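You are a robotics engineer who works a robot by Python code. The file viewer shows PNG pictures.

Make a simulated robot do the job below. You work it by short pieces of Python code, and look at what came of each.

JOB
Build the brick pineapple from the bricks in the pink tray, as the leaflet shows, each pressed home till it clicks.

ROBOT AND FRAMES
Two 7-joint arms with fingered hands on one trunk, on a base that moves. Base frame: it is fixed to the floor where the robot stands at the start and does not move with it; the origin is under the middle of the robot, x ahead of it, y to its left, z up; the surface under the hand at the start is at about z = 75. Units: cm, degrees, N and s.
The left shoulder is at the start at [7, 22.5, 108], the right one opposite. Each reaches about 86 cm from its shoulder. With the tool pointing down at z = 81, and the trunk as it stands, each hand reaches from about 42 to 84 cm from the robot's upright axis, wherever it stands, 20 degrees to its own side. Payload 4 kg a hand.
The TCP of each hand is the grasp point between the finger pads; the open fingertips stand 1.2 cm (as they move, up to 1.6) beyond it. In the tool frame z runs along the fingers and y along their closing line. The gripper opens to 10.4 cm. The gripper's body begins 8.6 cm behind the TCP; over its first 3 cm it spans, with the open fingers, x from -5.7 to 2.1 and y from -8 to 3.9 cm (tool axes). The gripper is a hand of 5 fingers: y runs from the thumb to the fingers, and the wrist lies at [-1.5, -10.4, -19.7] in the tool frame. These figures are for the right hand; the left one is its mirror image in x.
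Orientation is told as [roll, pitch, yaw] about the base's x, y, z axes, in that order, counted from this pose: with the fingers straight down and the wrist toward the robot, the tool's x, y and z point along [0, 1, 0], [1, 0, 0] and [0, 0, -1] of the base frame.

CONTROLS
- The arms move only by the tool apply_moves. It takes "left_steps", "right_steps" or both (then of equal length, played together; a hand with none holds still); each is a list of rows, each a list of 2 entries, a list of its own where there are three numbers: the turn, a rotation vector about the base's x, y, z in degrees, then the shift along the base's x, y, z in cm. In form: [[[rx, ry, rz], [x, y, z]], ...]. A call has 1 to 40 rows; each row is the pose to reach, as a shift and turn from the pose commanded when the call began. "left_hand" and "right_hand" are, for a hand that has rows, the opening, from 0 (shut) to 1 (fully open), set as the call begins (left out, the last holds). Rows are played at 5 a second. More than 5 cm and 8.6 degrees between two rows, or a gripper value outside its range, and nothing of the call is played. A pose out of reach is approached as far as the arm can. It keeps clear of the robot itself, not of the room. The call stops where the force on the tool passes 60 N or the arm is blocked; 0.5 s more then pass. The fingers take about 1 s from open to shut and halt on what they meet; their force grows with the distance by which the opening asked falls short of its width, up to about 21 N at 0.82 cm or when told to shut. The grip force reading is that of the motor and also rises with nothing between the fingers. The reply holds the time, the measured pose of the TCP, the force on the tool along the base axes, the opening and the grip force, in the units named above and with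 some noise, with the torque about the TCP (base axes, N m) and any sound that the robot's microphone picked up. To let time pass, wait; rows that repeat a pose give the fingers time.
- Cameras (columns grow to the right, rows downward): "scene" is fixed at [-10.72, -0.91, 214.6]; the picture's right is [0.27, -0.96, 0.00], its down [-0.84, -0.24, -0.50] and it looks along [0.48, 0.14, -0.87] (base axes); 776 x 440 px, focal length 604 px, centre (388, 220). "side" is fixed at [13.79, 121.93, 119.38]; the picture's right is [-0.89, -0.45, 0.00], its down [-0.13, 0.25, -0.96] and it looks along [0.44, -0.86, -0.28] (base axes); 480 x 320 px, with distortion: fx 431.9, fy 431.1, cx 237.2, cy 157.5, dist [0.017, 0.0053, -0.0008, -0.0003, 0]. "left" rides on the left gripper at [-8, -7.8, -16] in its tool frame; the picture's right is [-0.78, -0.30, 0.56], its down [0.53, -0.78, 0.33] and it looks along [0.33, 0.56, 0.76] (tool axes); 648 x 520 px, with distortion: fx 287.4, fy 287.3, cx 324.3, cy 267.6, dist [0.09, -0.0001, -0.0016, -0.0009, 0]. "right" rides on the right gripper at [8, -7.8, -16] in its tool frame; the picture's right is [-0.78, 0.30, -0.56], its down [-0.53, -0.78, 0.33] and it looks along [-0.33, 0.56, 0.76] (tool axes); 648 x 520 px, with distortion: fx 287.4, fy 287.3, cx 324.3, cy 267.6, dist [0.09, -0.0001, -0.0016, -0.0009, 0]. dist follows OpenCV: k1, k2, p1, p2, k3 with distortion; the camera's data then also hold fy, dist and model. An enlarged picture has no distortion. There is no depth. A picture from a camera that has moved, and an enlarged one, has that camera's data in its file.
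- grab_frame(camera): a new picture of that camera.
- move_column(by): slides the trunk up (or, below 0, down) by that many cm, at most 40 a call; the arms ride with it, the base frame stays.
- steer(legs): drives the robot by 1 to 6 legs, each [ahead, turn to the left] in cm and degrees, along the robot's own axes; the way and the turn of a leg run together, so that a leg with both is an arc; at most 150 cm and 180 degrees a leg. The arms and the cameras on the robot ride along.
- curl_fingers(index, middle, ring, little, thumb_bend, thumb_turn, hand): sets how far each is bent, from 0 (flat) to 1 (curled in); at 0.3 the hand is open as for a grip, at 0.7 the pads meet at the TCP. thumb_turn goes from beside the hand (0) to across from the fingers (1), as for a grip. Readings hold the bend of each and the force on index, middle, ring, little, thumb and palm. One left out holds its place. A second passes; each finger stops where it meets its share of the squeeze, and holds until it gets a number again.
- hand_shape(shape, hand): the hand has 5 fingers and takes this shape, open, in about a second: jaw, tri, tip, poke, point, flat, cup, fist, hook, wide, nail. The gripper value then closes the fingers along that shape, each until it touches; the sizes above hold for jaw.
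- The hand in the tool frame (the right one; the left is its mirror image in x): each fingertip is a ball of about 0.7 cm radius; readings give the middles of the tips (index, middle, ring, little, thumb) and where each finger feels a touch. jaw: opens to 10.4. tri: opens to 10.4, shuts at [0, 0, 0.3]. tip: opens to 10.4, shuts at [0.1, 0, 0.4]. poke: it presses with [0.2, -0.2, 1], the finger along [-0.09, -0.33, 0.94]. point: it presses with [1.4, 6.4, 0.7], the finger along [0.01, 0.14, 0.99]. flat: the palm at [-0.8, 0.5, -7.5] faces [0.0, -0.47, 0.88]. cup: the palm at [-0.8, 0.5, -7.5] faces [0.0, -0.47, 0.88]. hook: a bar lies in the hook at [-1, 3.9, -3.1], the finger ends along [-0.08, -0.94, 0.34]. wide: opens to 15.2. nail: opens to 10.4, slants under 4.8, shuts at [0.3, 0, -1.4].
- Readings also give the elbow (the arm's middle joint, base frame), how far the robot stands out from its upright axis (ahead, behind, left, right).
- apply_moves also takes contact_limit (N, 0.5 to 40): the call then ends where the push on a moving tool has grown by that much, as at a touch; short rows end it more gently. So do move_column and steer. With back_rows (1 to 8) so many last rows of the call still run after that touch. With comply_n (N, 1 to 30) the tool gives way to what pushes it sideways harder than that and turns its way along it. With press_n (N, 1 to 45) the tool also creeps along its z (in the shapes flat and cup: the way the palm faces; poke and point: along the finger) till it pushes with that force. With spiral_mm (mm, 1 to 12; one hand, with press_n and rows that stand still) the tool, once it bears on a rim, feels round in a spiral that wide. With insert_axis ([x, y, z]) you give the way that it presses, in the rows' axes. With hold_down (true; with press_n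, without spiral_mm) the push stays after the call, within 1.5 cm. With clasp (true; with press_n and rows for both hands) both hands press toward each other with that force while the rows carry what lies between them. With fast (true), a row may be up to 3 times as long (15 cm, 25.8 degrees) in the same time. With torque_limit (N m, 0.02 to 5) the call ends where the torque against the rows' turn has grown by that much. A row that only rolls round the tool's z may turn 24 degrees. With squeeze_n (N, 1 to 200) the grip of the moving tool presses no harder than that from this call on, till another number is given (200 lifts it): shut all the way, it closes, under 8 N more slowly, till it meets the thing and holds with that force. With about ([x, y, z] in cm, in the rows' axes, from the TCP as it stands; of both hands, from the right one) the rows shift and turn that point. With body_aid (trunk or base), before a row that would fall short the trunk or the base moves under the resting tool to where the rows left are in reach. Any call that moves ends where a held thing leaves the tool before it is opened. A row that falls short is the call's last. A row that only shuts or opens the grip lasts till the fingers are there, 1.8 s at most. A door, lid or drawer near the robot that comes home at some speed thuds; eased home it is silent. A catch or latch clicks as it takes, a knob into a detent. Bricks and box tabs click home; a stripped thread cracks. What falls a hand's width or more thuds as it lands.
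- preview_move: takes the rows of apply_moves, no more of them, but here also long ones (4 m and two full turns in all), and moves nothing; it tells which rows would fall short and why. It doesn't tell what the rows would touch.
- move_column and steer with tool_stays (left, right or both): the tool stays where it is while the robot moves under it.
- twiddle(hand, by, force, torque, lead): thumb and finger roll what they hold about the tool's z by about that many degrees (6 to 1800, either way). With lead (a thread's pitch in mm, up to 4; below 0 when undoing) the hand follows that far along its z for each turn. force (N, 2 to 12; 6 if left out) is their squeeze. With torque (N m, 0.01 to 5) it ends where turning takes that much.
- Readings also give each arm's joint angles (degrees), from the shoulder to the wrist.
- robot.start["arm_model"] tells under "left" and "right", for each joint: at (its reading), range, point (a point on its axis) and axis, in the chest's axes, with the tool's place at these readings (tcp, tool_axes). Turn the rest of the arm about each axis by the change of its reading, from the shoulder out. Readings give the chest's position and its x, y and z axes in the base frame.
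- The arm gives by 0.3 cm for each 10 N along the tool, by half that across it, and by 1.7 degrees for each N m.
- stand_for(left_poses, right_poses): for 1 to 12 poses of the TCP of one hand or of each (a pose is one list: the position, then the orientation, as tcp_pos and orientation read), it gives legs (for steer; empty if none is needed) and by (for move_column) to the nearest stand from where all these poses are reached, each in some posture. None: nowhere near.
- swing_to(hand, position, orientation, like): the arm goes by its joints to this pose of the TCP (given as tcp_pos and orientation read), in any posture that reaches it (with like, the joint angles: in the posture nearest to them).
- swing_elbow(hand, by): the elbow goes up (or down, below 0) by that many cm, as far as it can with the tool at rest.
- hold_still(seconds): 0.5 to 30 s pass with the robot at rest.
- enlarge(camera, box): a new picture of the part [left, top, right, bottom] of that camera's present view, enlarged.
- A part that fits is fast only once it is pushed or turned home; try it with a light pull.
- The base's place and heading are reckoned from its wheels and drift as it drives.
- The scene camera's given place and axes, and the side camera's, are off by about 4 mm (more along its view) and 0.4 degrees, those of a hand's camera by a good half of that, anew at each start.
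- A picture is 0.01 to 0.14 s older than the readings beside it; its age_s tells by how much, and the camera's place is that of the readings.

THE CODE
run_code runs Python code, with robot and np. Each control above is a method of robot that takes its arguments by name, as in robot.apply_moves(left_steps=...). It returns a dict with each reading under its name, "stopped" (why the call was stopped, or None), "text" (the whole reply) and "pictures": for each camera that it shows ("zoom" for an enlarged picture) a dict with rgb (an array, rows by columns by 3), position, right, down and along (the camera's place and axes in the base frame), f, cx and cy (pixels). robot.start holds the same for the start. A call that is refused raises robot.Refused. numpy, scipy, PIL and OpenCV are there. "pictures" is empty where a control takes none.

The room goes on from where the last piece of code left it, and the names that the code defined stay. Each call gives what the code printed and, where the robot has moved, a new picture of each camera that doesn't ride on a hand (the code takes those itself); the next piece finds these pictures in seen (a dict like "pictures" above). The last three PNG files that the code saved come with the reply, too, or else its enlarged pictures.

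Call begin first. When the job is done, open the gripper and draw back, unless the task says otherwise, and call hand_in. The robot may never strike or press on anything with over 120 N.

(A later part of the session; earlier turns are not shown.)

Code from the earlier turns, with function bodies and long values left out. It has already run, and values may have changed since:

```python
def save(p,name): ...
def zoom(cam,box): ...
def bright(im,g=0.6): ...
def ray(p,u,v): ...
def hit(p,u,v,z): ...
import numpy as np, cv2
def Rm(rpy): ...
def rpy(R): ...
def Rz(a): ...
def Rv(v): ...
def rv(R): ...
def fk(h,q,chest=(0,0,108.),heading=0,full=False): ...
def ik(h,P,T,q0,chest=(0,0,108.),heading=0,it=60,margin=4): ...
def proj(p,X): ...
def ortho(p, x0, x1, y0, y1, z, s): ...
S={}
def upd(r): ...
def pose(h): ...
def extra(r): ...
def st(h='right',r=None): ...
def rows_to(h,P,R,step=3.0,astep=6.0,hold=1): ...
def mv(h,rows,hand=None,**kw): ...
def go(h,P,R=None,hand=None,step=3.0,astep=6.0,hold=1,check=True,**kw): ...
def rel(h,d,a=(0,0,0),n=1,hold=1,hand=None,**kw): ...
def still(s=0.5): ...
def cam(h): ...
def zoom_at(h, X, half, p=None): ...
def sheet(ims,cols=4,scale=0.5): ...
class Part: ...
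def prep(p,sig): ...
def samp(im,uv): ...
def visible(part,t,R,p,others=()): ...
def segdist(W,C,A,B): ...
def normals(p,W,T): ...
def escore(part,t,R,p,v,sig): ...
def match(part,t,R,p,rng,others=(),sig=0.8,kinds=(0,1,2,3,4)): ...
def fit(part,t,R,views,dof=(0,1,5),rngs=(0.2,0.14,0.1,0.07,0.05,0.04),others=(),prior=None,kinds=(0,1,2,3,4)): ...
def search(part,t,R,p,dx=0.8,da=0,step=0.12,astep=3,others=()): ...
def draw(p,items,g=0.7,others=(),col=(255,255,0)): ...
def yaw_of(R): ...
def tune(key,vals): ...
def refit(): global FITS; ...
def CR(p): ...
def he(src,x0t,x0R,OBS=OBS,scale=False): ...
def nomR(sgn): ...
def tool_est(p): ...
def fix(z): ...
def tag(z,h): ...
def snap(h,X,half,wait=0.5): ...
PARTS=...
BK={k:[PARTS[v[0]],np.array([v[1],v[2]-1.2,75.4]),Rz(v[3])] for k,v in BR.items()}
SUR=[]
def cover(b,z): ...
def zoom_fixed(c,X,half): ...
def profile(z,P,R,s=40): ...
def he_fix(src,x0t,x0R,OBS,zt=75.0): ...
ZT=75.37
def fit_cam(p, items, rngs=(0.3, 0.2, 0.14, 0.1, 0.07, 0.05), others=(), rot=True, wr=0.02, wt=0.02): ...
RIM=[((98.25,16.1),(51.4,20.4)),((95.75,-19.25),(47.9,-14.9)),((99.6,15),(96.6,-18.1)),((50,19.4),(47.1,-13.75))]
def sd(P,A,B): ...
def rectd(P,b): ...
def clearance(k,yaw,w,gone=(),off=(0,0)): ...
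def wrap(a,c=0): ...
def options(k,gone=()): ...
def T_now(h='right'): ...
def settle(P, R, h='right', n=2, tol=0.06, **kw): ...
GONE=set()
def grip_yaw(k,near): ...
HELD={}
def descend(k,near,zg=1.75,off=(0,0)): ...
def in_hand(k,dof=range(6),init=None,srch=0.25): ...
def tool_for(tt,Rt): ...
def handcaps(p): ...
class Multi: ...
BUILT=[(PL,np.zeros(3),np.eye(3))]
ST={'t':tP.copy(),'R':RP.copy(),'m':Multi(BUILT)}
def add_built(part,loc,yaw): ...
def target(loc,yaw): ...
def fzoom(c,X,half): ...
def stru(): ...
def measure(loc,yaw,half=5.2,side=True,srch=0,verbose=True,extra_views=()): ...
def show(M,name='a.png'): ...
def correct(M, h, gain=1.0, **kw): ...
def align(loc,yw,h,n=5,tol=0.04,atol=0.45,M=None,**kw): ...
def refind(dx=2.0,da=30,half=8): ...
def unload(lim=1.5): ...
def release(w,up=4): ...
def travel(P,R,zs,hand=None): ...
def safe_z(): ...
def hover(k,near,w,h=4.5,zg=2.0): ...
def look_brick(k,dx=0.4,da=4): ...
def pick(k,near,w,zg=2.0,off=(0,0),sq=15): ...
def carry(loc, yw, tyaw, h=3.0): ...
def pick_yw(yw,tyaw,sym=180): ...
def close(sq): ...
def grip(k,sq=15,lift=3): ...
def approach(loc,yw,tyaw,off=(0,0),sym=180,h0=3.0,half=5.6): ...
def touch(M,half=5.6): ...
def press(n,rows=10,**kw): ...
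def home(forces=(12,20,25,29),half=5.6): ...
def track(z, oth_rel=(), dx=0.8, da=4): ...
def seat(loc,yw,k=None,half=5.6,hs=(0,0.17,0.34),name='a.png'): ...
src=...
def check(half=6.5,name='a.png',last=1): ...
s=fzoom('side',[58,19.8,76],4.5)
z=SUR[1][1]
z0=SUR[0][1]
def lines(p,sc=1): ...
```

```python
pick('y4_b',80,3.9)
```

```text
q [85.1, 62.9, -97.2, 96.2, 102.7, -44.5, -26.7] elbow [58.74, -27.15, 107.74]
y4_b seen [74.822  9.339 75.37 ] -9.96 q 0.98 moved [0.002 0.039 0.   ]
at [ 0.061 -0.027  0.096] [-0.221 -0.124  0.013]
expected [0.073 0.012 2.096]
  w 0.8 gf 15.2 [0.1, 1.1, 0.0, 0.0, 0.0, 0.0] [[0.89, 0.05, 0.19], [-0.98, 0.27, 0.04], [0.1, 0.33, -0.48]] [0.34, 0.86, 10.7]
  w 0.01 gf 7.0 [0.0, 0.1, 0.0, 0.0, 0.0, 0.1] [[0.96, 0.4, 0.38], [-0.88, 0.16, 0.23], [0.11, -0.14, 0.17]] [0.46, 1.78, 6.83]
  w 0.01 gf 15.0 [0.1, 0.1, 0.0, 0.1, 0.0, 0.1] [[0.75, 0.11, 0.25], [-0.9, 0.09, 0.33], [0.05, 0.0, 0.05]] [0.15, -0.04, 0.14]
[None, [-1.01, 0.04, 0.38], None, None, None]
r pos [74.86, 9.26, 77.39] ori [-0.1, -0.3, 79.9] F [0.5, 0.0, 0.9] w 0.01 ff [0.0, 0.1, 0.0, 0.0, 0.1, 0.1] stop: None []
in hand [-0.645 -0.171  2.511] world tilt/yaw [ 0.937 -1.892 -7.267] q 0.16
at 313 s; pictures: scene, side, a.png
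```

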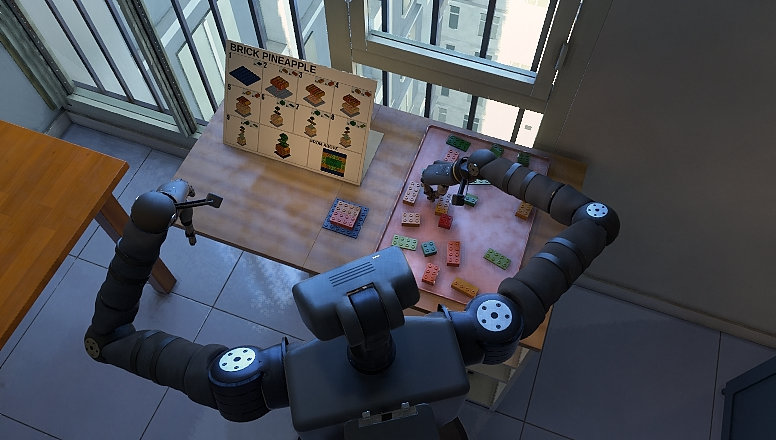

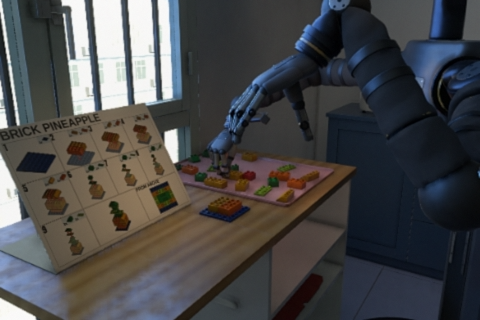

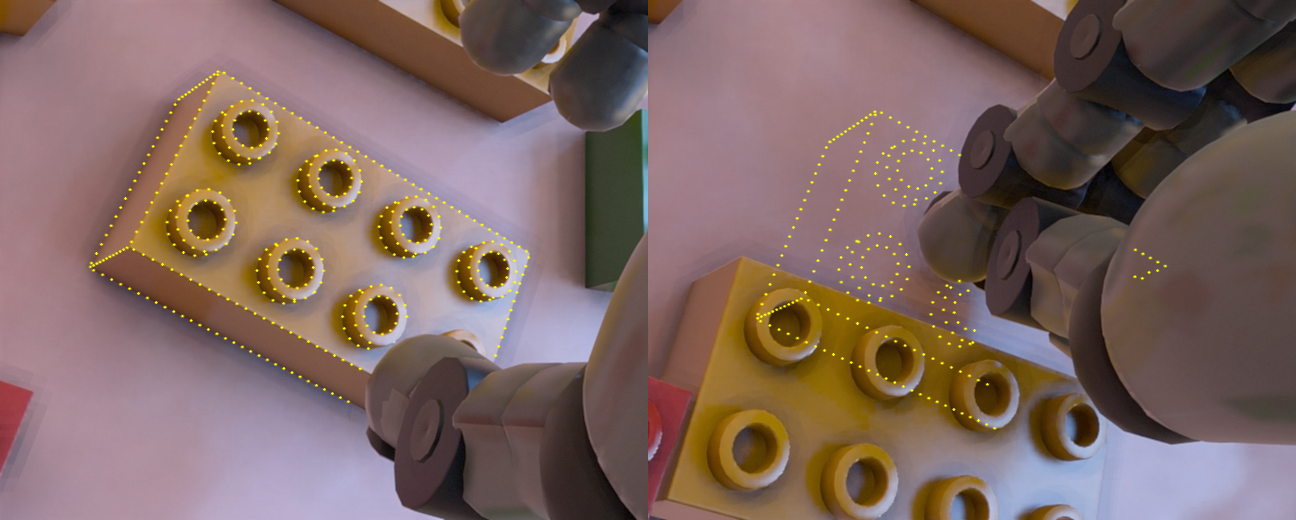

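```python
GONE.discard('y4_b')
print(S['last']['stopped'])
rel('right',[0,0,5],n=4); rel('right',[3,-3,3],n=3,hand=0.7,hold=4)
p=tag(cam('right'),'right'); 
for k,dx,da in (('y4_b',1.5,14),('r2',0.8,12)):
    b=BK[k]
    if k=='y4_b': b[1]=np.array([74.0,5.9,ZT]); b[2]=Rz(-18)
    z=snap('right',b[1]+[0,0,1],6); z['caps']=handcaps(z)
    t,R=search(b[0],b[1],b[2],z,dx=dx,da=da,step=0.08,astep=2); t,R,q=fit(b[0],t,R,[z]); print(k,t,yaw_of(R),q); b[1],b[2]=t,R
z=snap('right',[73,6,76],11); save(draw(z,[tuple(b) for k,b in BK.items() if k not in GONE]),'a.png')
for k in ('y4_b','y4_a'): print(k,[(o[0],o[1],float(o[2]),o[3]) for o in options(k,GONE)])
```

```text
None
y4_b [73.965  6.338 75.37 ] -1.288178539683891 0.9031620553359684
r2 [69.048  4.639 75.37 ] -3.4218576668715834 0.8777777777777778
y4_b [('along', -1, -0.57, 'r2'), ('across', 89, 2.21, 'gS_b')]
y4_a [('along', -6, -0.51, 'g2_a'), ('across', 84, -0.58, 'rim')]
at 320 s; pictures: scene, side, a.png
```

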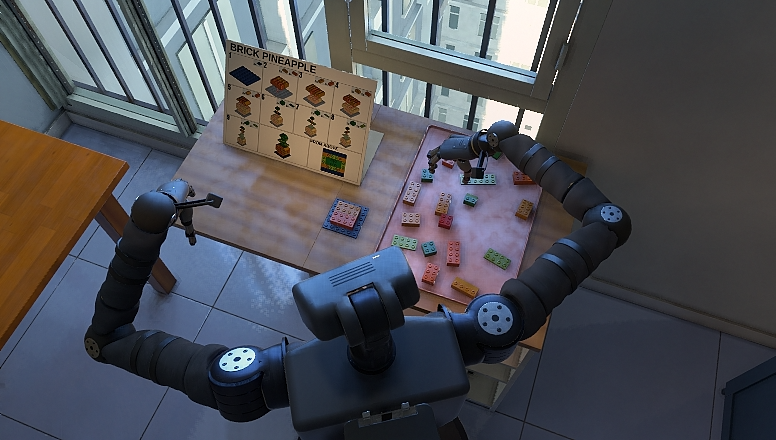

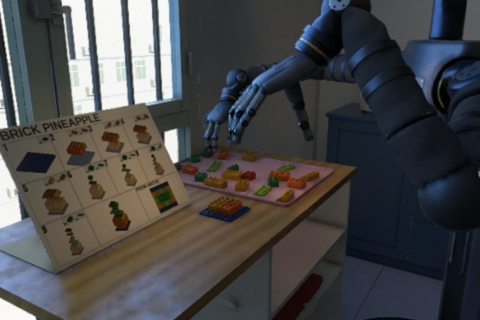

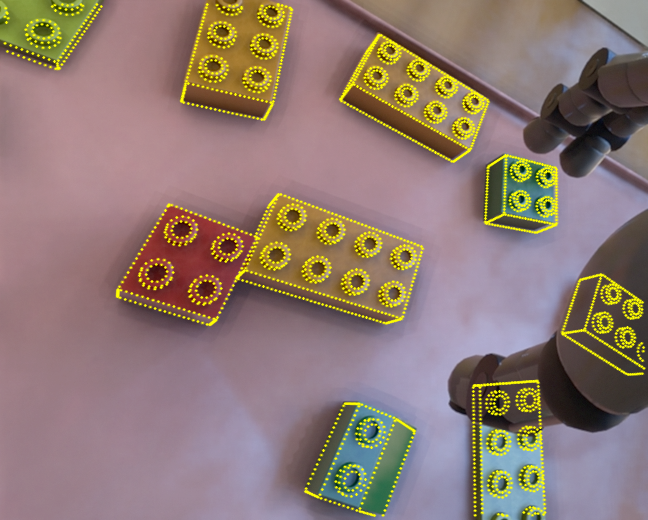

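```python
z0=hover('y4_b',89,4.1,zg=1.8); descend('y4_b',89,1.78)
k='y4_b'; P,R=T_now(); HELD['rel']=(R.T@(BK[k][1]-P),R.T@BK[k][2]); print('expected',HELD['rel'][0])
for w in (3.3,2.9,2.5,2.1):
    rel('right',[0,0,0],hand=w/10.4,hold=3,squeeze_n=15); still(1); print(w,'w',S['right_width'],'gf',S['right_gripper_force'],S['right_finger forces'],[S['right_fingertips'][j] for j in(0,1,4)],S['right_mean force'],S.get('right_touch'))
    if S['right_gripper_force']>10: break
z,it=in_hand(k,srch=0.45); save(draw(z,[it]),'a.png')
```

```text
q [84.9, 66.8, -96.3, 96.4, 110.9, -49.4, -42.0] elbow [57.11, -28.91, 107.46]
y4_b seen [73.948  6.292 75.37 ] -1.35 q 0.97 moved [-0.017 -0.046  0.   ]
at [ 0.134 -0.123  0.111] [-0.096 -0.14  -0.137]
expected [0.141 0.115 1.891]
3.3 w 3.21 gf 1.1 [0.0, 0.0, 0.1, 0.0, 0.1, 0.0] [[0.84, 2.19, 0.41], [-0.95, 2.36, 0.43], [-0.01, -2.32, 0.28]] [-0.3, -0.25, 0.83] [None, [-1.01, 0.04, 0.38], None, None, None]
2.9 w 2.95 gf 1.4 [0.1, 0.0, 0.1, 0.0, 0.1, 0.0] [[0.82, 2.24, 0.36], [-0.87, 2.19, 0.39], [-0.01, -2.14, 0.36]] [0.71, 1.25, 3.27] [None, [-1.01, 0.04, 0.38], None, None, None]
2.5 w 2.67 gf 3.4 [0.1, 0.3, 0.0, 0.0, 0.6, 0.0] [[0.77, 2.11, 0.4], [-0.88, 1.99, 0.32], [0.09, -1.8, 0.25]] [0.92, 1.79, 5.22] [None, None, None, None, [0.13, -1.48, 0.29]]
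2.1 w 2.26 gf 4.3 [1.4, 2.6, 0.0, 0.0, 4.3, 0.0] [[0.92, 1.91, 0.4], [-0.77, 1.97, 0.4], [0.01, -1.92, 0.33]] [0.31, 1.71, 4.23] [[0.91, 1.6, 0.39], [-0.63, 1.64, 0.77], None, None, [-0.08, -1.67, 0.32]]
in hand [0.014 0.035 2.004] world tilt/yaw [-0.16  -0.232 -3.75 ] q 0.81
at 336 s; pictures: scene, side, a.png
```

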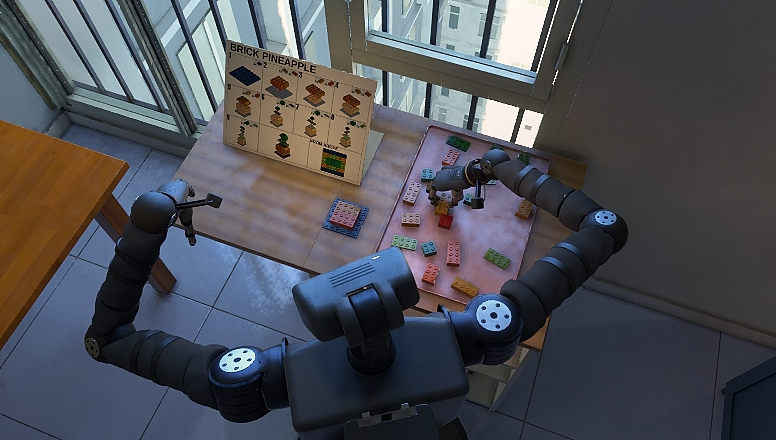

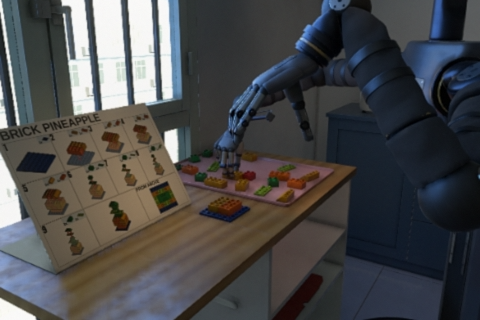

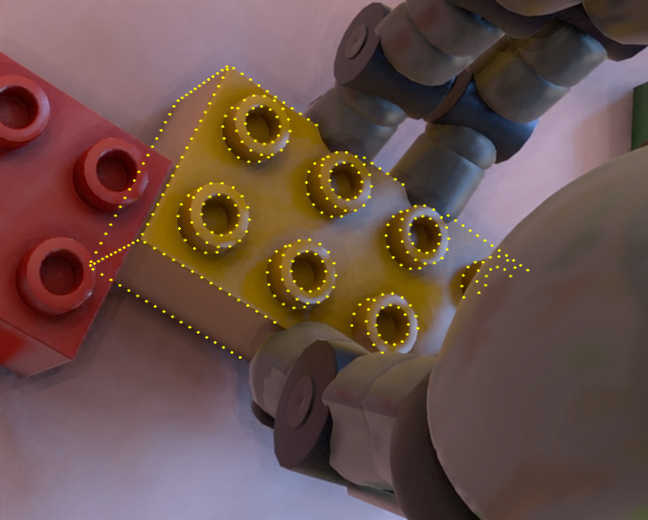

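```python
src='''
def upd(r):
    for k in ('right_touch','left_touch','right_mean force','left_mean force'): S.pop(k,None)
    S.update({k:v for k,v in r.items() if k not in('pictures',)}); S['last']=r
    if 'heard' in r['text']: HEARD.append((r['t'],[l for l in r['text'].split('\\n') if 'heard' in l])); print('   >>',HEARD[-1])
    return r
def descend(k,near,zg=1.75,off=(0,0)):
    t=BK[k][1]; y=grip_yaw(k,near); R=Rm([0,0,y]); P=np.array([t[0],t[1],ZT+zg])+R@np.array([off[0],off[1],0])
    p,r=T_now()
    if p[2]>P[2]+2.3: rel('right',P+[0,0,2.0]-p,rv(R@r.T),n=3,hold=2); p,r=T_now()
    rr=rel('right',P-p,rv(R@r.T),n=6,hold=2,contact_limit=3)
    if rr['stopped']: st(); raise RuntimeError('touched on the way down')
    # now relative to the brick as the camera sees it
    for i in range(3):
        z=snap('right',t+[0,0,1],max(BK[k][0].a+1.0,3.2)); z['caps']=handcaps(z); p,r=z['T']
        tb,Rb,q=fit(BK[k][0],t,BK[k][2],[z],dof=(0,1,2,5),rngs=(0.2,0.14,0.1,0.07,0.05,0.04),prior=np.array([0.01,0.01,0.1,0,0,0.002]))
        if q<0.5: tb=t
        d=tb+[0,0,zg]+R@np.array([off[0],off[1],0])-p; print('  to go',d,'brick z',round(tb[2],2),'q',round(q,2),'tool',rpy(r)-[0,0,y])
        if np.linalg.norm(d[:2])<0.1 and abs(d[2])<0.05: break
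        rel('right',d*0.8,n=1,hold=2,contact_limit=3)
    HELD['rel']=(r.T@(tb-p),r.T@(Rb if q>=0.5 else BK[k][2]))
def close(sq,w=None):
    rel('right',[0,0,0],hand=0,hold=2,squeeze_n=sq)
    for i in range(8):
        still(0.5); print('  w',S['right_width'],'gf',S['right_gripper_force'],S['right_finger forces'],[S['right_fingertips'][j] for j in(0,1,4)],S['right_mean force'])
        if S['right_width']<0.6: raise RuntimeError('slipped off')
        if S['right_gripper_force']>0.8*min(sq,20) and i>0: return
    raise RuntimeError('no grip force')
def grip(k,sq=15,lift=3):
    print('expected',HELD['rel'][0])
    close(sq); print(S.get('right_touch'))
    r=rel('right',[0,0,lift],n=4); print(r['stopped']); still(); st(); GONE.add(k)
    return in_hand(k,srch=0.45)
'''
HEARD=[]
open('lib18.py','w').write(src); exec(src)
rel('right',[0,0,0],hand=4.1/10.4,hold=4)
z=look_brick('y4_b',dx=0.4,da=5); descend('y4_b',89,1.75)
z,it=grip('y4_b',sq=12); save(draw(z,[it]),'a.png')
```

```text
y4_b seen [73.958  6.195 75.37 ] -2.72 q 0.81 moved [ 0.01  -0.097  0.   ]
  to go [-0.011  0.014  0.203] brick z 75.39 q 0.78 tool [ 0.001 -0.049  0.178]
  to go [-0.025 -0.033  0.076] brick z 75.36 q 0.79 tool [ 0.001 -0.041  0.211]
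  to go [ 0.058 -0.004 -0.009] brick z 75.39 q 0.79 tool [ 0.018 -0.049  0.199]
expected [-0.058 -0.003  1.759]
  w 1.55 gf 12.0 [0.0, 0.0, 0.0, 0.0, 0.0, 0.0] [[0.88, 1.25, 0.36], [-0.81, 1.41, 0.46], [0.02, -2.21, 0.28]] [-0.02, 1.78, 3.91]
  w 1.55 gf 11.9 [5.1, 5.0, 0.0, 0.1, 10.5, 0.0] [[0.88, 1.25, 0.36], [-0.81, 1.41, 0.46], [0.02, -2.21, 0.28]] [0.08, 1.35, 3.21]
[[0.8, 1.06, 0.38], [-0.59, 1.14, 0.71], None, None, [0.07, -1.99, 0.39]]
None
r pos [73.85, 6.24, 80.0] ori [0.2, 0.3, 87.4] F [0.1, 0.4, 0.2] w 1.51 ff [6.5, 6.0, 0.1, 0.0, 12.5, 0.0] stop: None []
in hand [-0.19  -0.478  1.807] world tilt/yaw [-3.823 -0.557  1.256] q 0.88
at 348 s; pictures: scene, side, a.png
```

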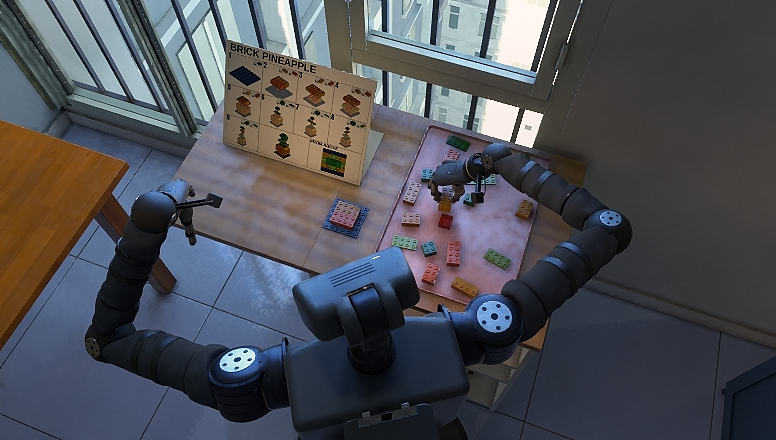

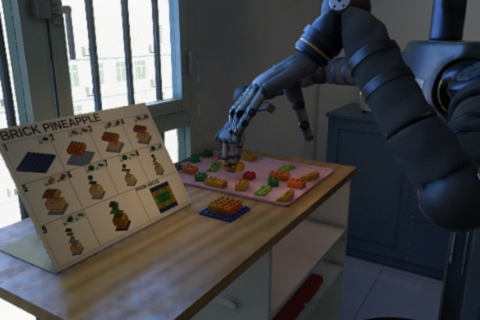

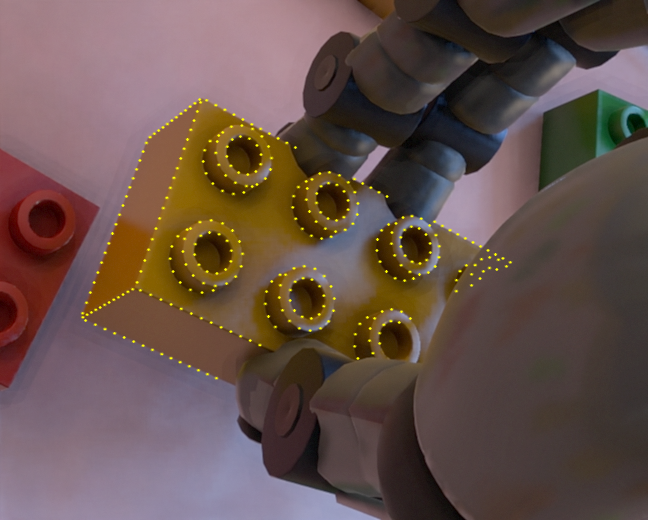

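```python
M=approach((0,3.2,2.56),0,84,h0=2.0)
M=touch(M)
```

```text
tool [64.082 34.084 81.396] [ 0.996 -3.468 80.81 ]
q [89.7, 28.6, -103.6, 93.8, 76.7, -36.7, 19.8] [63.52, -7.73, 107.76]
err [-0.235 -0.154  2.118] rot [ 0.898  1.695 -2.019] | hand cam only [-0.225 -0.136  2.086] [ 0.98   1.735 -1.972] | q 0.89 0.74 build q 0.92 0.58 build moved [ 0.027  0.005  0.    -0.017] side [ 0.005  0.004 -0.008] rel [-0.11  -0.531  1.752]
err [ 0.029 -0.077  0.816] rot [-0.114 -0.214  0.589] | hand cam only [ 0.038 -0.062  0.794] [-0.001 -0.234  0.613] | q 0.90 0.77 build q 0.94 0.60 build moved [ 0.04  -0.024  0.    -0.012] side [-0.024  0.061  0.02 ] rel [-0.126 -0.531  1.753]
err [-0.007  0.034  0.697] rot [-0.143 -0.094  0.128] | hand cam only [0.007 0.052 0.672] [-0.022 -0.18   0.151] | q 0.89 0.76 build q 0.94 0.62 build moved [0.085 0.022 0.    0.014] side [-0.024  0.059  0.02 ] rel [-0.121 -0.532  1.753]
stopped []
err [ 0.007 -0.009  0.312] rot [-0.893 -0.223 -0.06 ] | hand cam only [0.023 0.01  0.284] [-0.748 -0.349 -0.078] | q 0.89 0.77 build q 0.96 0.62 build moved [0.028 0.003 0.    0.936] side [-0.114  0.046  0.033] rel [-0.179 -0.516  1.77 ]
[-0.18, 0.0, 0.41]
at 359 s; pictures: scene, side, a.png
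```

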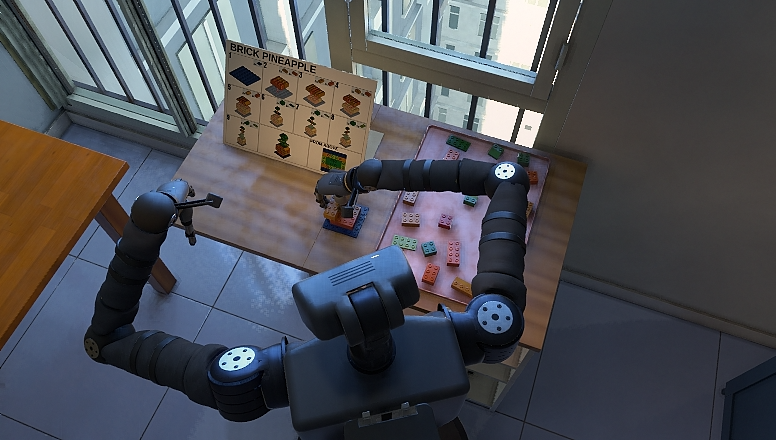

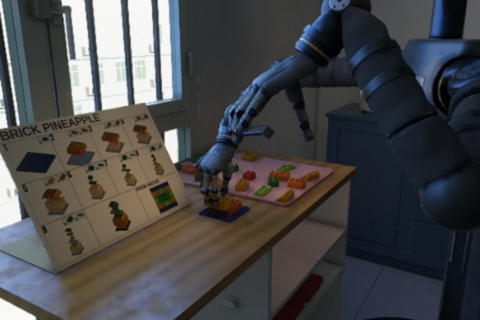

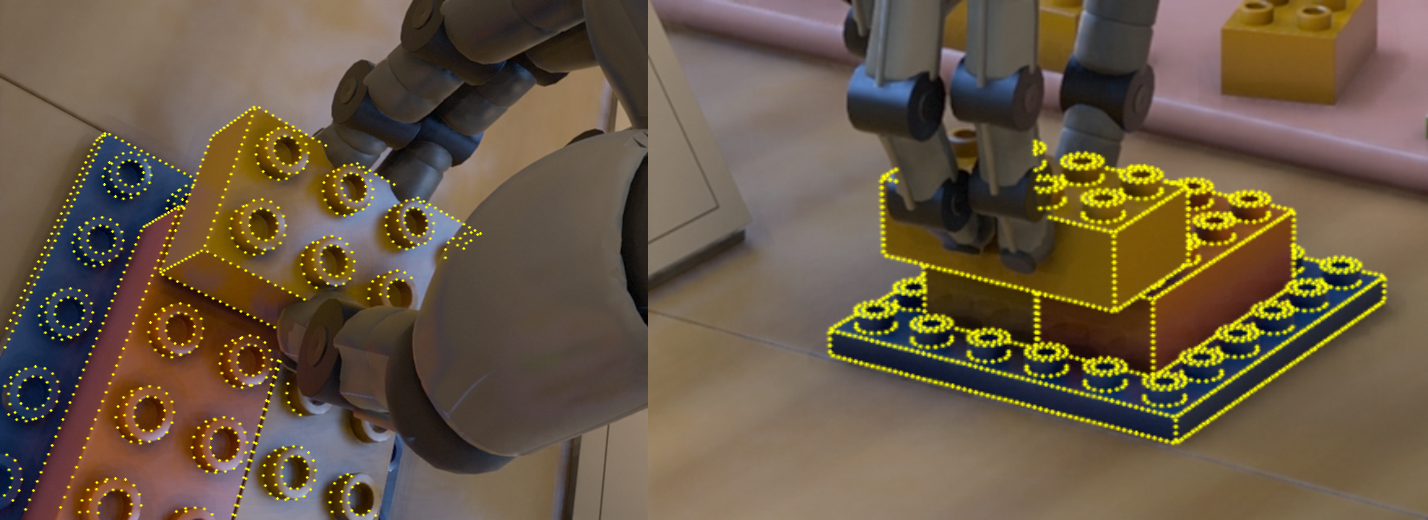

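```python
for n in (8,13):
    r=press(n,rows=8,squeeze_n=200,hand=0)
    M=measure(HELD['loc'],HELD['yw'],half=5.6,srch=0.15); show(M)
    if 'click' in r['text']: break
print(S['right_finger forces'],S.get('right_touch'))
```

```text
press 8 z [64.03, 34.08, 79.52] F [-1.6, -0.2, 7.8] [-1.44, -0.01, 6.48] w 1.45 []
err [ 0.017 -0.01   0.249] rot [-2.122 -0.444 -0.324] | hand cam only [0.034 0.011 0.221] [-1.918 -0.57  -0.349] | q 0.91 0.79 build q 0.95 0.62 build moved [ 0.095 -0.005  0.    -0.17 ] side [-0.102  0.019  0.023] rel [-0.288 -0.548  1.69 ]
press 13 z [64.1, 34.2, 79.4] F [-1.9, -1.6, 12.8] [-2.06, -1.23, 10.94] w 1.45 []
err [0.074 0.086 0.043] rot [-1.814 -0.135 -1.184] | hand cam only [0.059 0.051 0.103] [-1.964 -0.392 -1.319] | q 0.88 0.58 build q 0.37 0.61 build moved [ 0.115 -0.019  0.     0.726] side [-0.098 -0.004  0.011] rel [-0.309 -0.503  1.763]
[11.6, 10.7, 0.0, 0.0, 25.8, 0.0] [[0.66, 1.12, 0.4], [-1.2, 1.2, 0.8], None, None, [-0.08, -2.03, 0.28]]
at 364 s; pictures: scene, side, a.png
```

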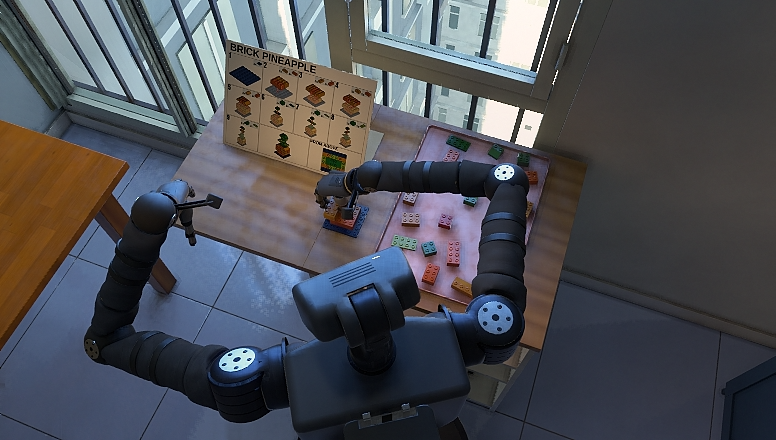

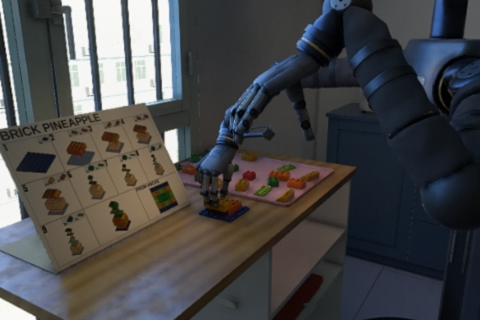

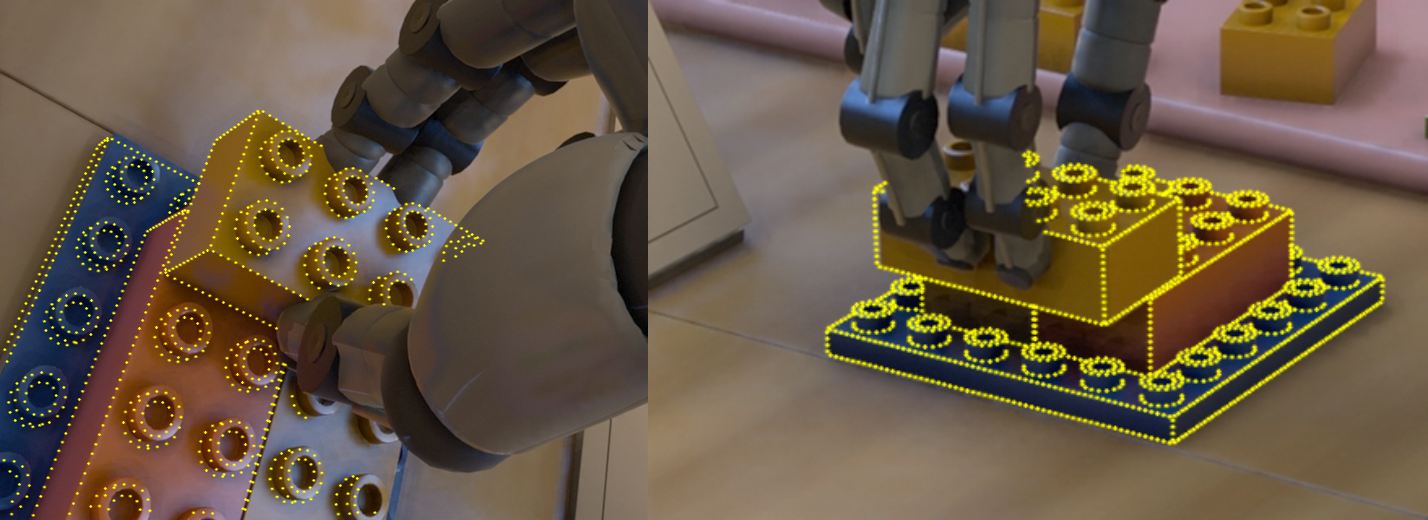

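```python
M=seat(HELD['loc'],HELD['yw']); st()
```

```text
build [64.051 30.584 75.   ] -4.6 moved [0.143 0.072 0.   ] -0.15 q 0.64
seat: off [ 0.02  -0.016 -0.011] rot [-2.111 -0.129 -0.314] q 0.77
r pos [64.1, 34.21, 79.4] ori [-1.0, -3.2, 82.7] F [-2.4, -2.4, 12.7] w 1.45 ff [11.6, 10.8, 0.0, 0.1, 25.7, 0.0] stop: None []
at 364 s; pictures: scene, side, a.png
```

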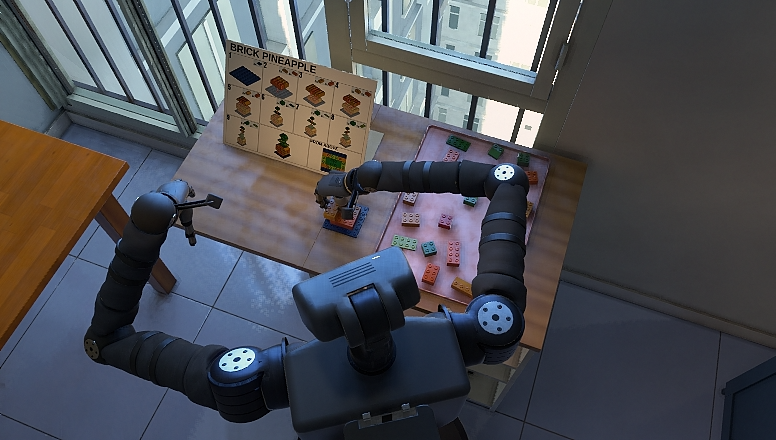

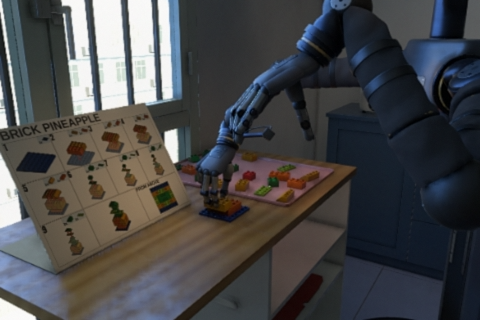

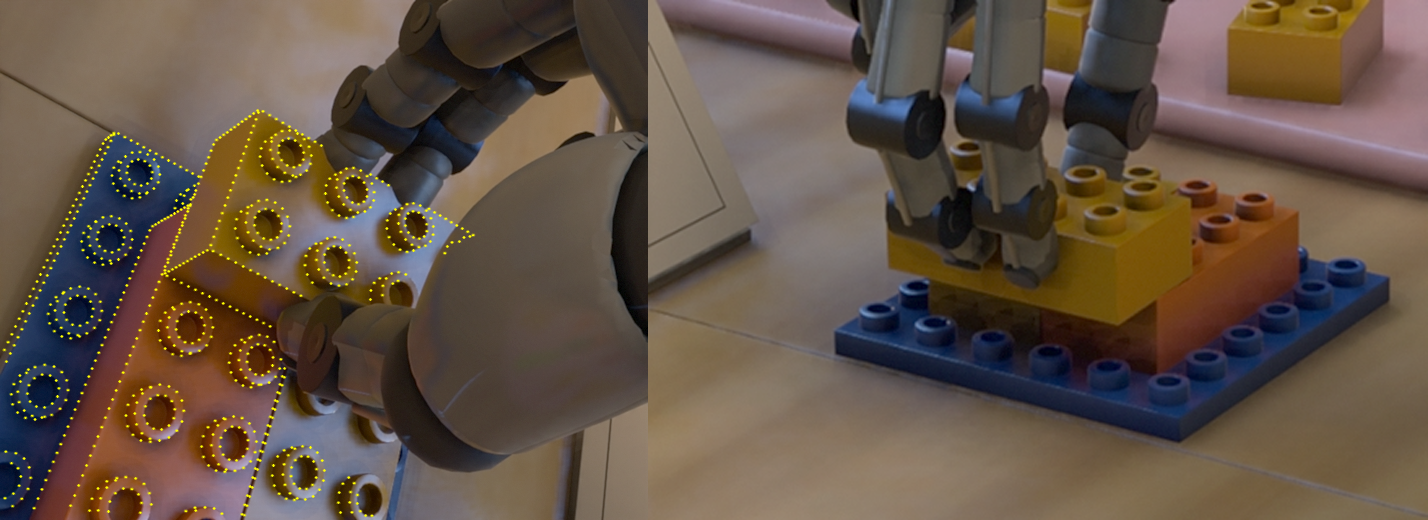

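```python
def roll_press(a,n,k=6,hold=4):
    tt,Rt=target(HELD['loc'],HELD['yw']); p,r=T_now(); a=ST['R']@np.array(a,float)
    rows=[[list(map(float,a*(i+1)/k)),[0,0,0]] for i in range(k)]; rows+=[rows[-1]]*hold
    r=mv('right',rows,press_n=n,insert_axis=[0,0,-1],about=[float(v) for v in tt-p]); print(S['right_contact_force'],S['right_orientation'],r['stopped']); return r
r=roll_press([3,0,0],16)
M=seat(HELD['loc'],HELD['yw'])
```

```text
>> (366.6, ['heard: click'])
[-2.2, -1.3, 14.5] [-0.7, -6.2, 82.7] None
build [64.096 30.518 75.   ] -4.76 moved [ 0.045 -0.067  0.   ] -0.16 q 0.68
seat: off [ 0.023 -0.009 -0.01 ] rot [-0.788 -0.16  -0.326] q 0.77
at 367 s; pictures: scene, side, a.png
```

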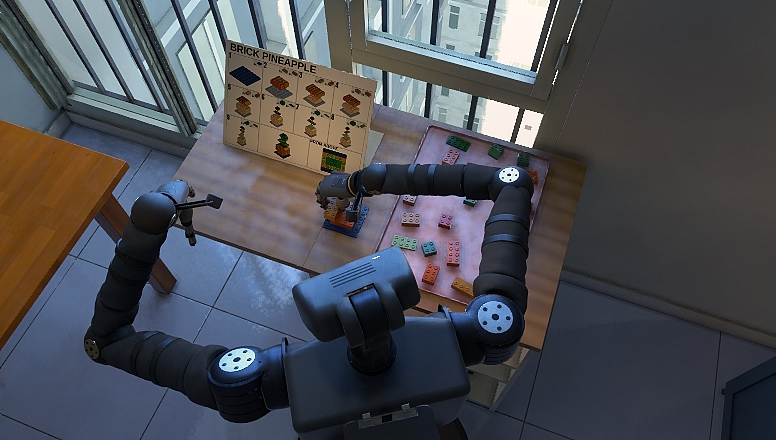

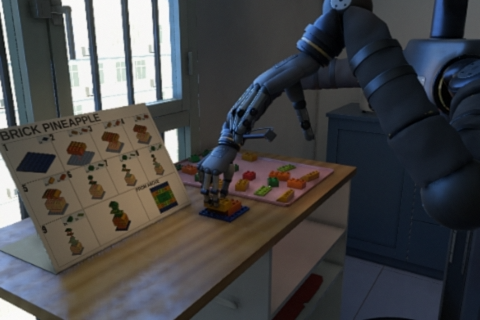

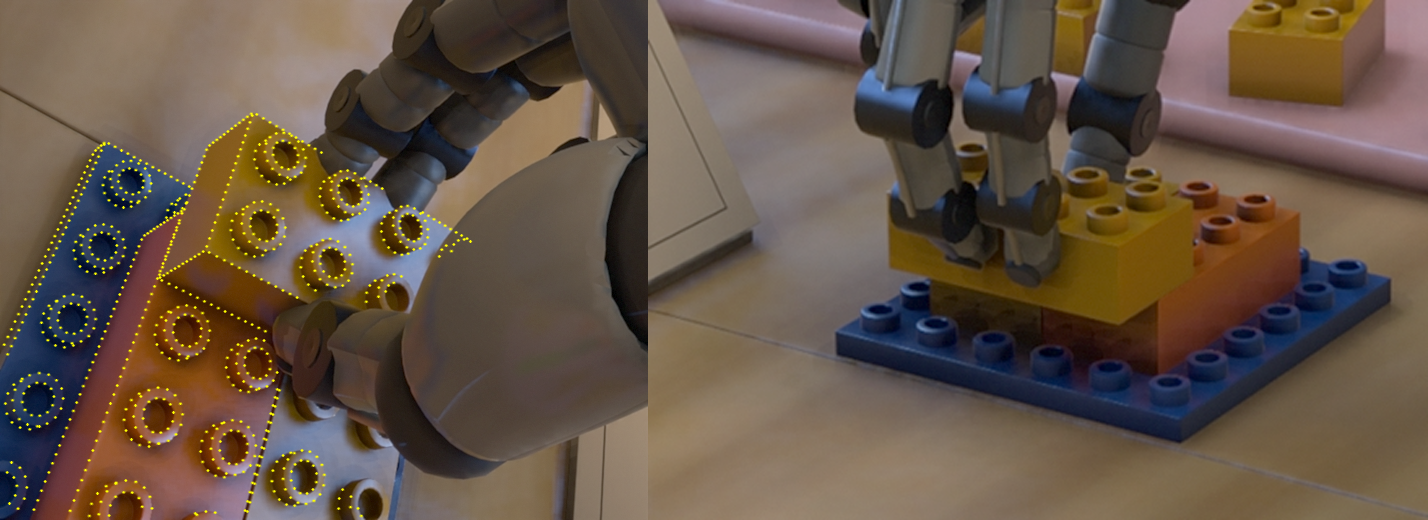

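```python
src='''
def release(w,up=4):
    F=still(0.5)['right_mean force'][2]
    if F>8: rel('right',[0,0,(F-6)*0.028],n=2,hold=1)
    rel('right',[0,0,0],hand=0,hold=2,squeeze_n=4)
    print('unloaded',unload(2.0),S['right_finger forces'])
    rel('right',[0,0,0.05],n=1,hold=4,hand=w/10.4); st()
    r=rel('right',[0,0,1.8],n=6,contact_limit=3)
    if r['stopped']: st(); raise RuntimeError('caught on the way up')
    rel('right',[0,0,up-1.8],n=3)
def done(w,back=(1.5,-1.5,1)):
    release(w); add_built(BK[HELD['k']][0],HELD['loc'],HELD['yw'])
    rel('right',back,n=2); return check()
'''
open('lib19.py','w').write(src); exec(src)
z,s=done(4.0)
```

```text
Traceback (most recent call last):
  File "code63", line 17, in <module>
    z,s=done(4.0)
        ~~~~^^^^^
KeyError: 'right_mean force'
at 378 s; pictures: scene, side
```

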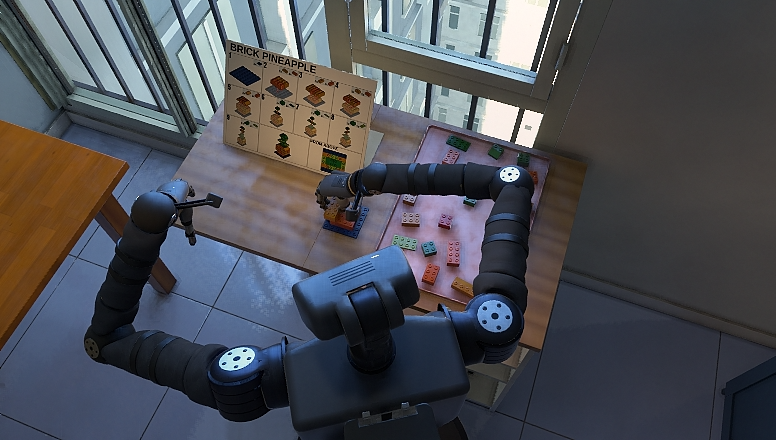

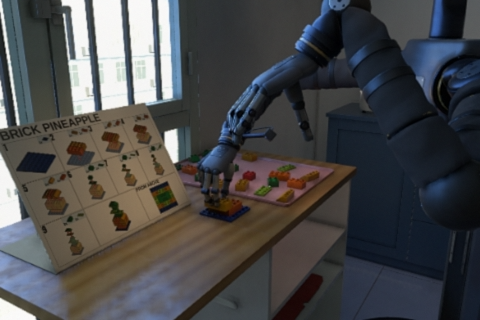

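```python
still(1); st(); print(S['right_mean force'],S['right_wrist_torque'],S['right_gripper_force'],S.get('right_touch'))
s=fzoom('side',ST['t']+[0,0,2],6); z=snap('right',ST['t']+[0,2,2],6.5)
save(np.hstack([draw(z,[stru()]),cv2.resize(draw(s,[stru()]),(780,520))]),'a.png'); save(cv2.resize(bright(s['rgb']),(960,640)),'b.png')
```

```text
r pos [63.93, 33.97, 79.36] ori [-0.7, -6.2, 82.7] F [0.5, 0.1, 2.2] w 1.62 ff [3.6, 2.5, 0.0, 0.0, 14.5, 0.1] stop: None []
[0.28, 0.07, 1.15] [-0.04, -0.05, 0.07] 2.8 [[0.93, 1.15, 0.38], [-0.89, 1.17, 0.46], None, None, [0.03, -2.19, 0.59]]
at 379 s; pictures: scene, side, a.png, b.png
```

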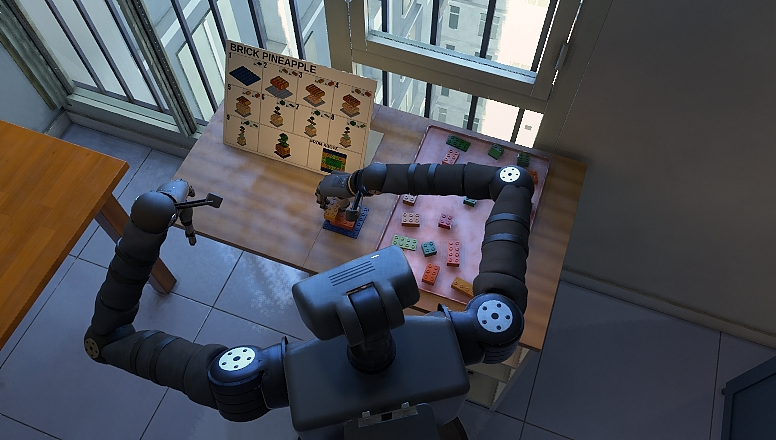

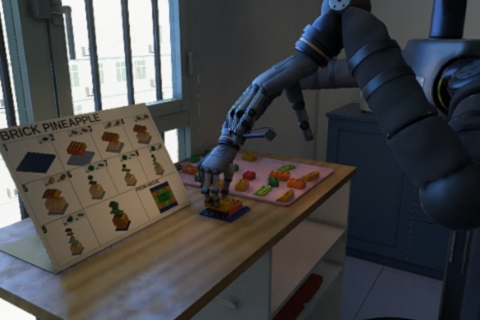

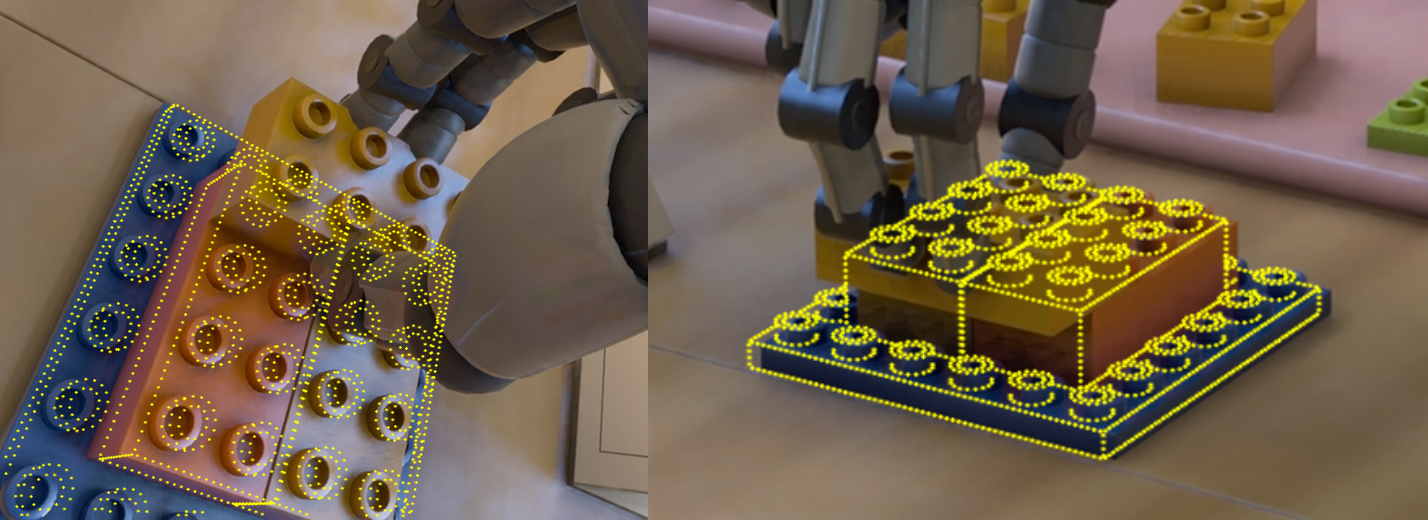

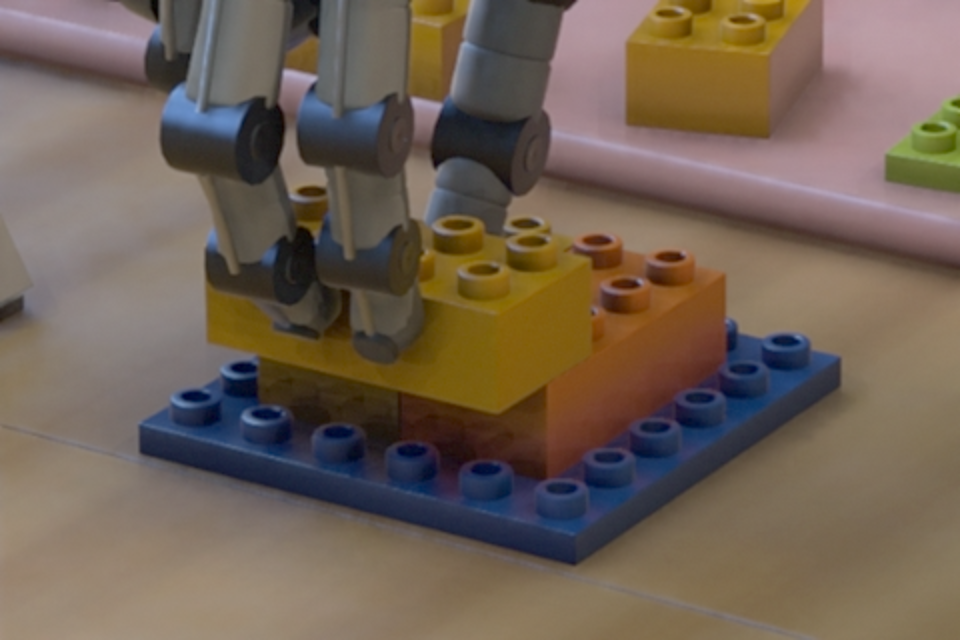

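```python
def unload(lim=1.5):
    for i in range(6):
        F=still(0.5)['right_mean force'][2]
        if F<lim: break
        rel('right',[0,0,max(0.06,(F-0.5)*0.032)],n=2,hold=1)
    return still(0.5)['right_mean force']
for w in (2.3,2.8,3.3,3.8):
    rel('right',[0,0,0.04],n=1,hold=3,hand=w/10.4); still(0.5); print(w,S['right_width'],S['right_finger forces'],S['right_mean force'],S['right_fingertips'][4],S.get('right_touch'))
s=fzoom('side',ST['t']+[0,0,2],6); z=snap('right',ST['t']+[0,2,2],6.5)
save(np.hstack([draw(z,[stru()]),cv2.resize(bright(s['rgb']),(780,520))]),'a.png')
```

```text
2.3 2.36 [0.1, 0.1, 0.0, 0.0, 4.3, 0.0] [0.45, 0.96, 2.03] [-0.12, -2.57, 0.29] [None, None, None, None, [-0.2, -2.75, 1.13]]
2.8 2.79 [0.0, 0.1, 0.1, 0.0, 2.5, 0.1] [0.67, -1.13, 2.35] [0.01, -2.87, 0.42] [None, None, None, None, [-0.19, -3.15, 1.18]]
3.3 3.59 [0.0, 0.0, 0.0, 0.1, 0.2, 0.1] [-0.47, -0.52, 0.06] [0.09, -2.42, 0.28] None
3.8 3.94 [0.0, 0.1, 0.2, 0.0, 0.0, 0.0] [0.13, -0.21, -0.25] [0.05, -2.69, 0.2] None
at 387 s; pictures: scene, side, a.png
```

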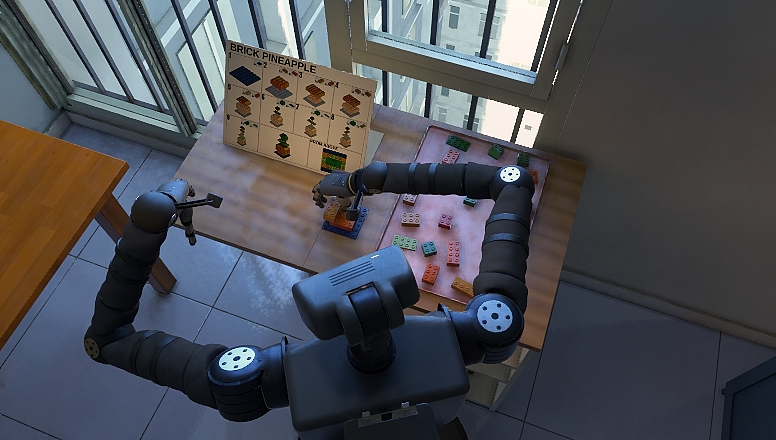

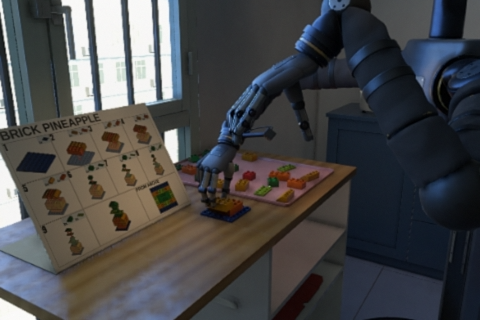

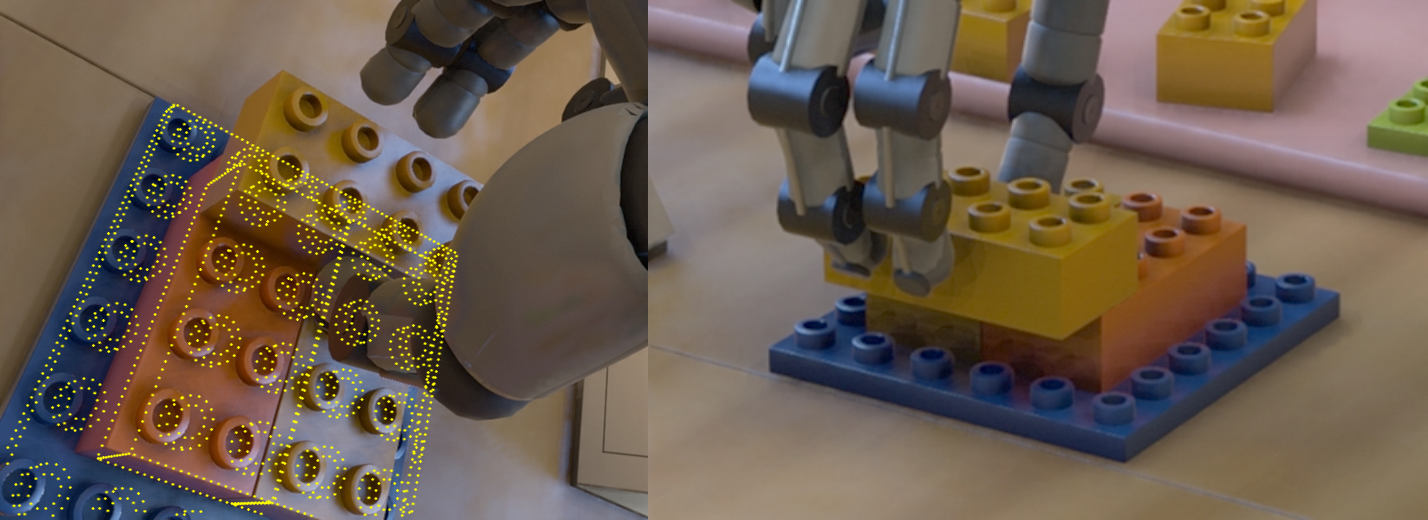

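```python
r=rel('right',[0,0,1.8],n=6,contact_limit=3); print(r['stopped']); rel('right',[1.5,-2,3.5],n=3)
add_built(PARTS['4'],HELD['loc'],HELD['yw']); z,s=check(name='b.png')
upd(robot.hand_shape(shape='tip',hand='right'))
print(robot.preview_move(right_steps=[[list(rv(Rm([0,0,10])@pose('right')[1].T)),list(np.array([60.4,0.6,77.1])-pose('right')[0])]])['text'])
```

```text
None
build [63.556 30.473 75.   ] -4.71 moved [-0.539 -0.045  0.   ] 0.05 q 0.87
  part at [0.   3.2  2.56] off [ 0.003  0.003 -0.001] [ 0.018  0.016 -0.019] q 0.79
every row is in reach
right fingertips at the last pose, as now bent (base frame): [[66.0, 1.7, 76.8], [60.1, -0.3, 81.7], [60.1, -2.0, 82.6], [60.2, -3.1, 83.2], [54.5, -0.4, 76.9]]
at 392 s; pictures: scene, side, b.png
```

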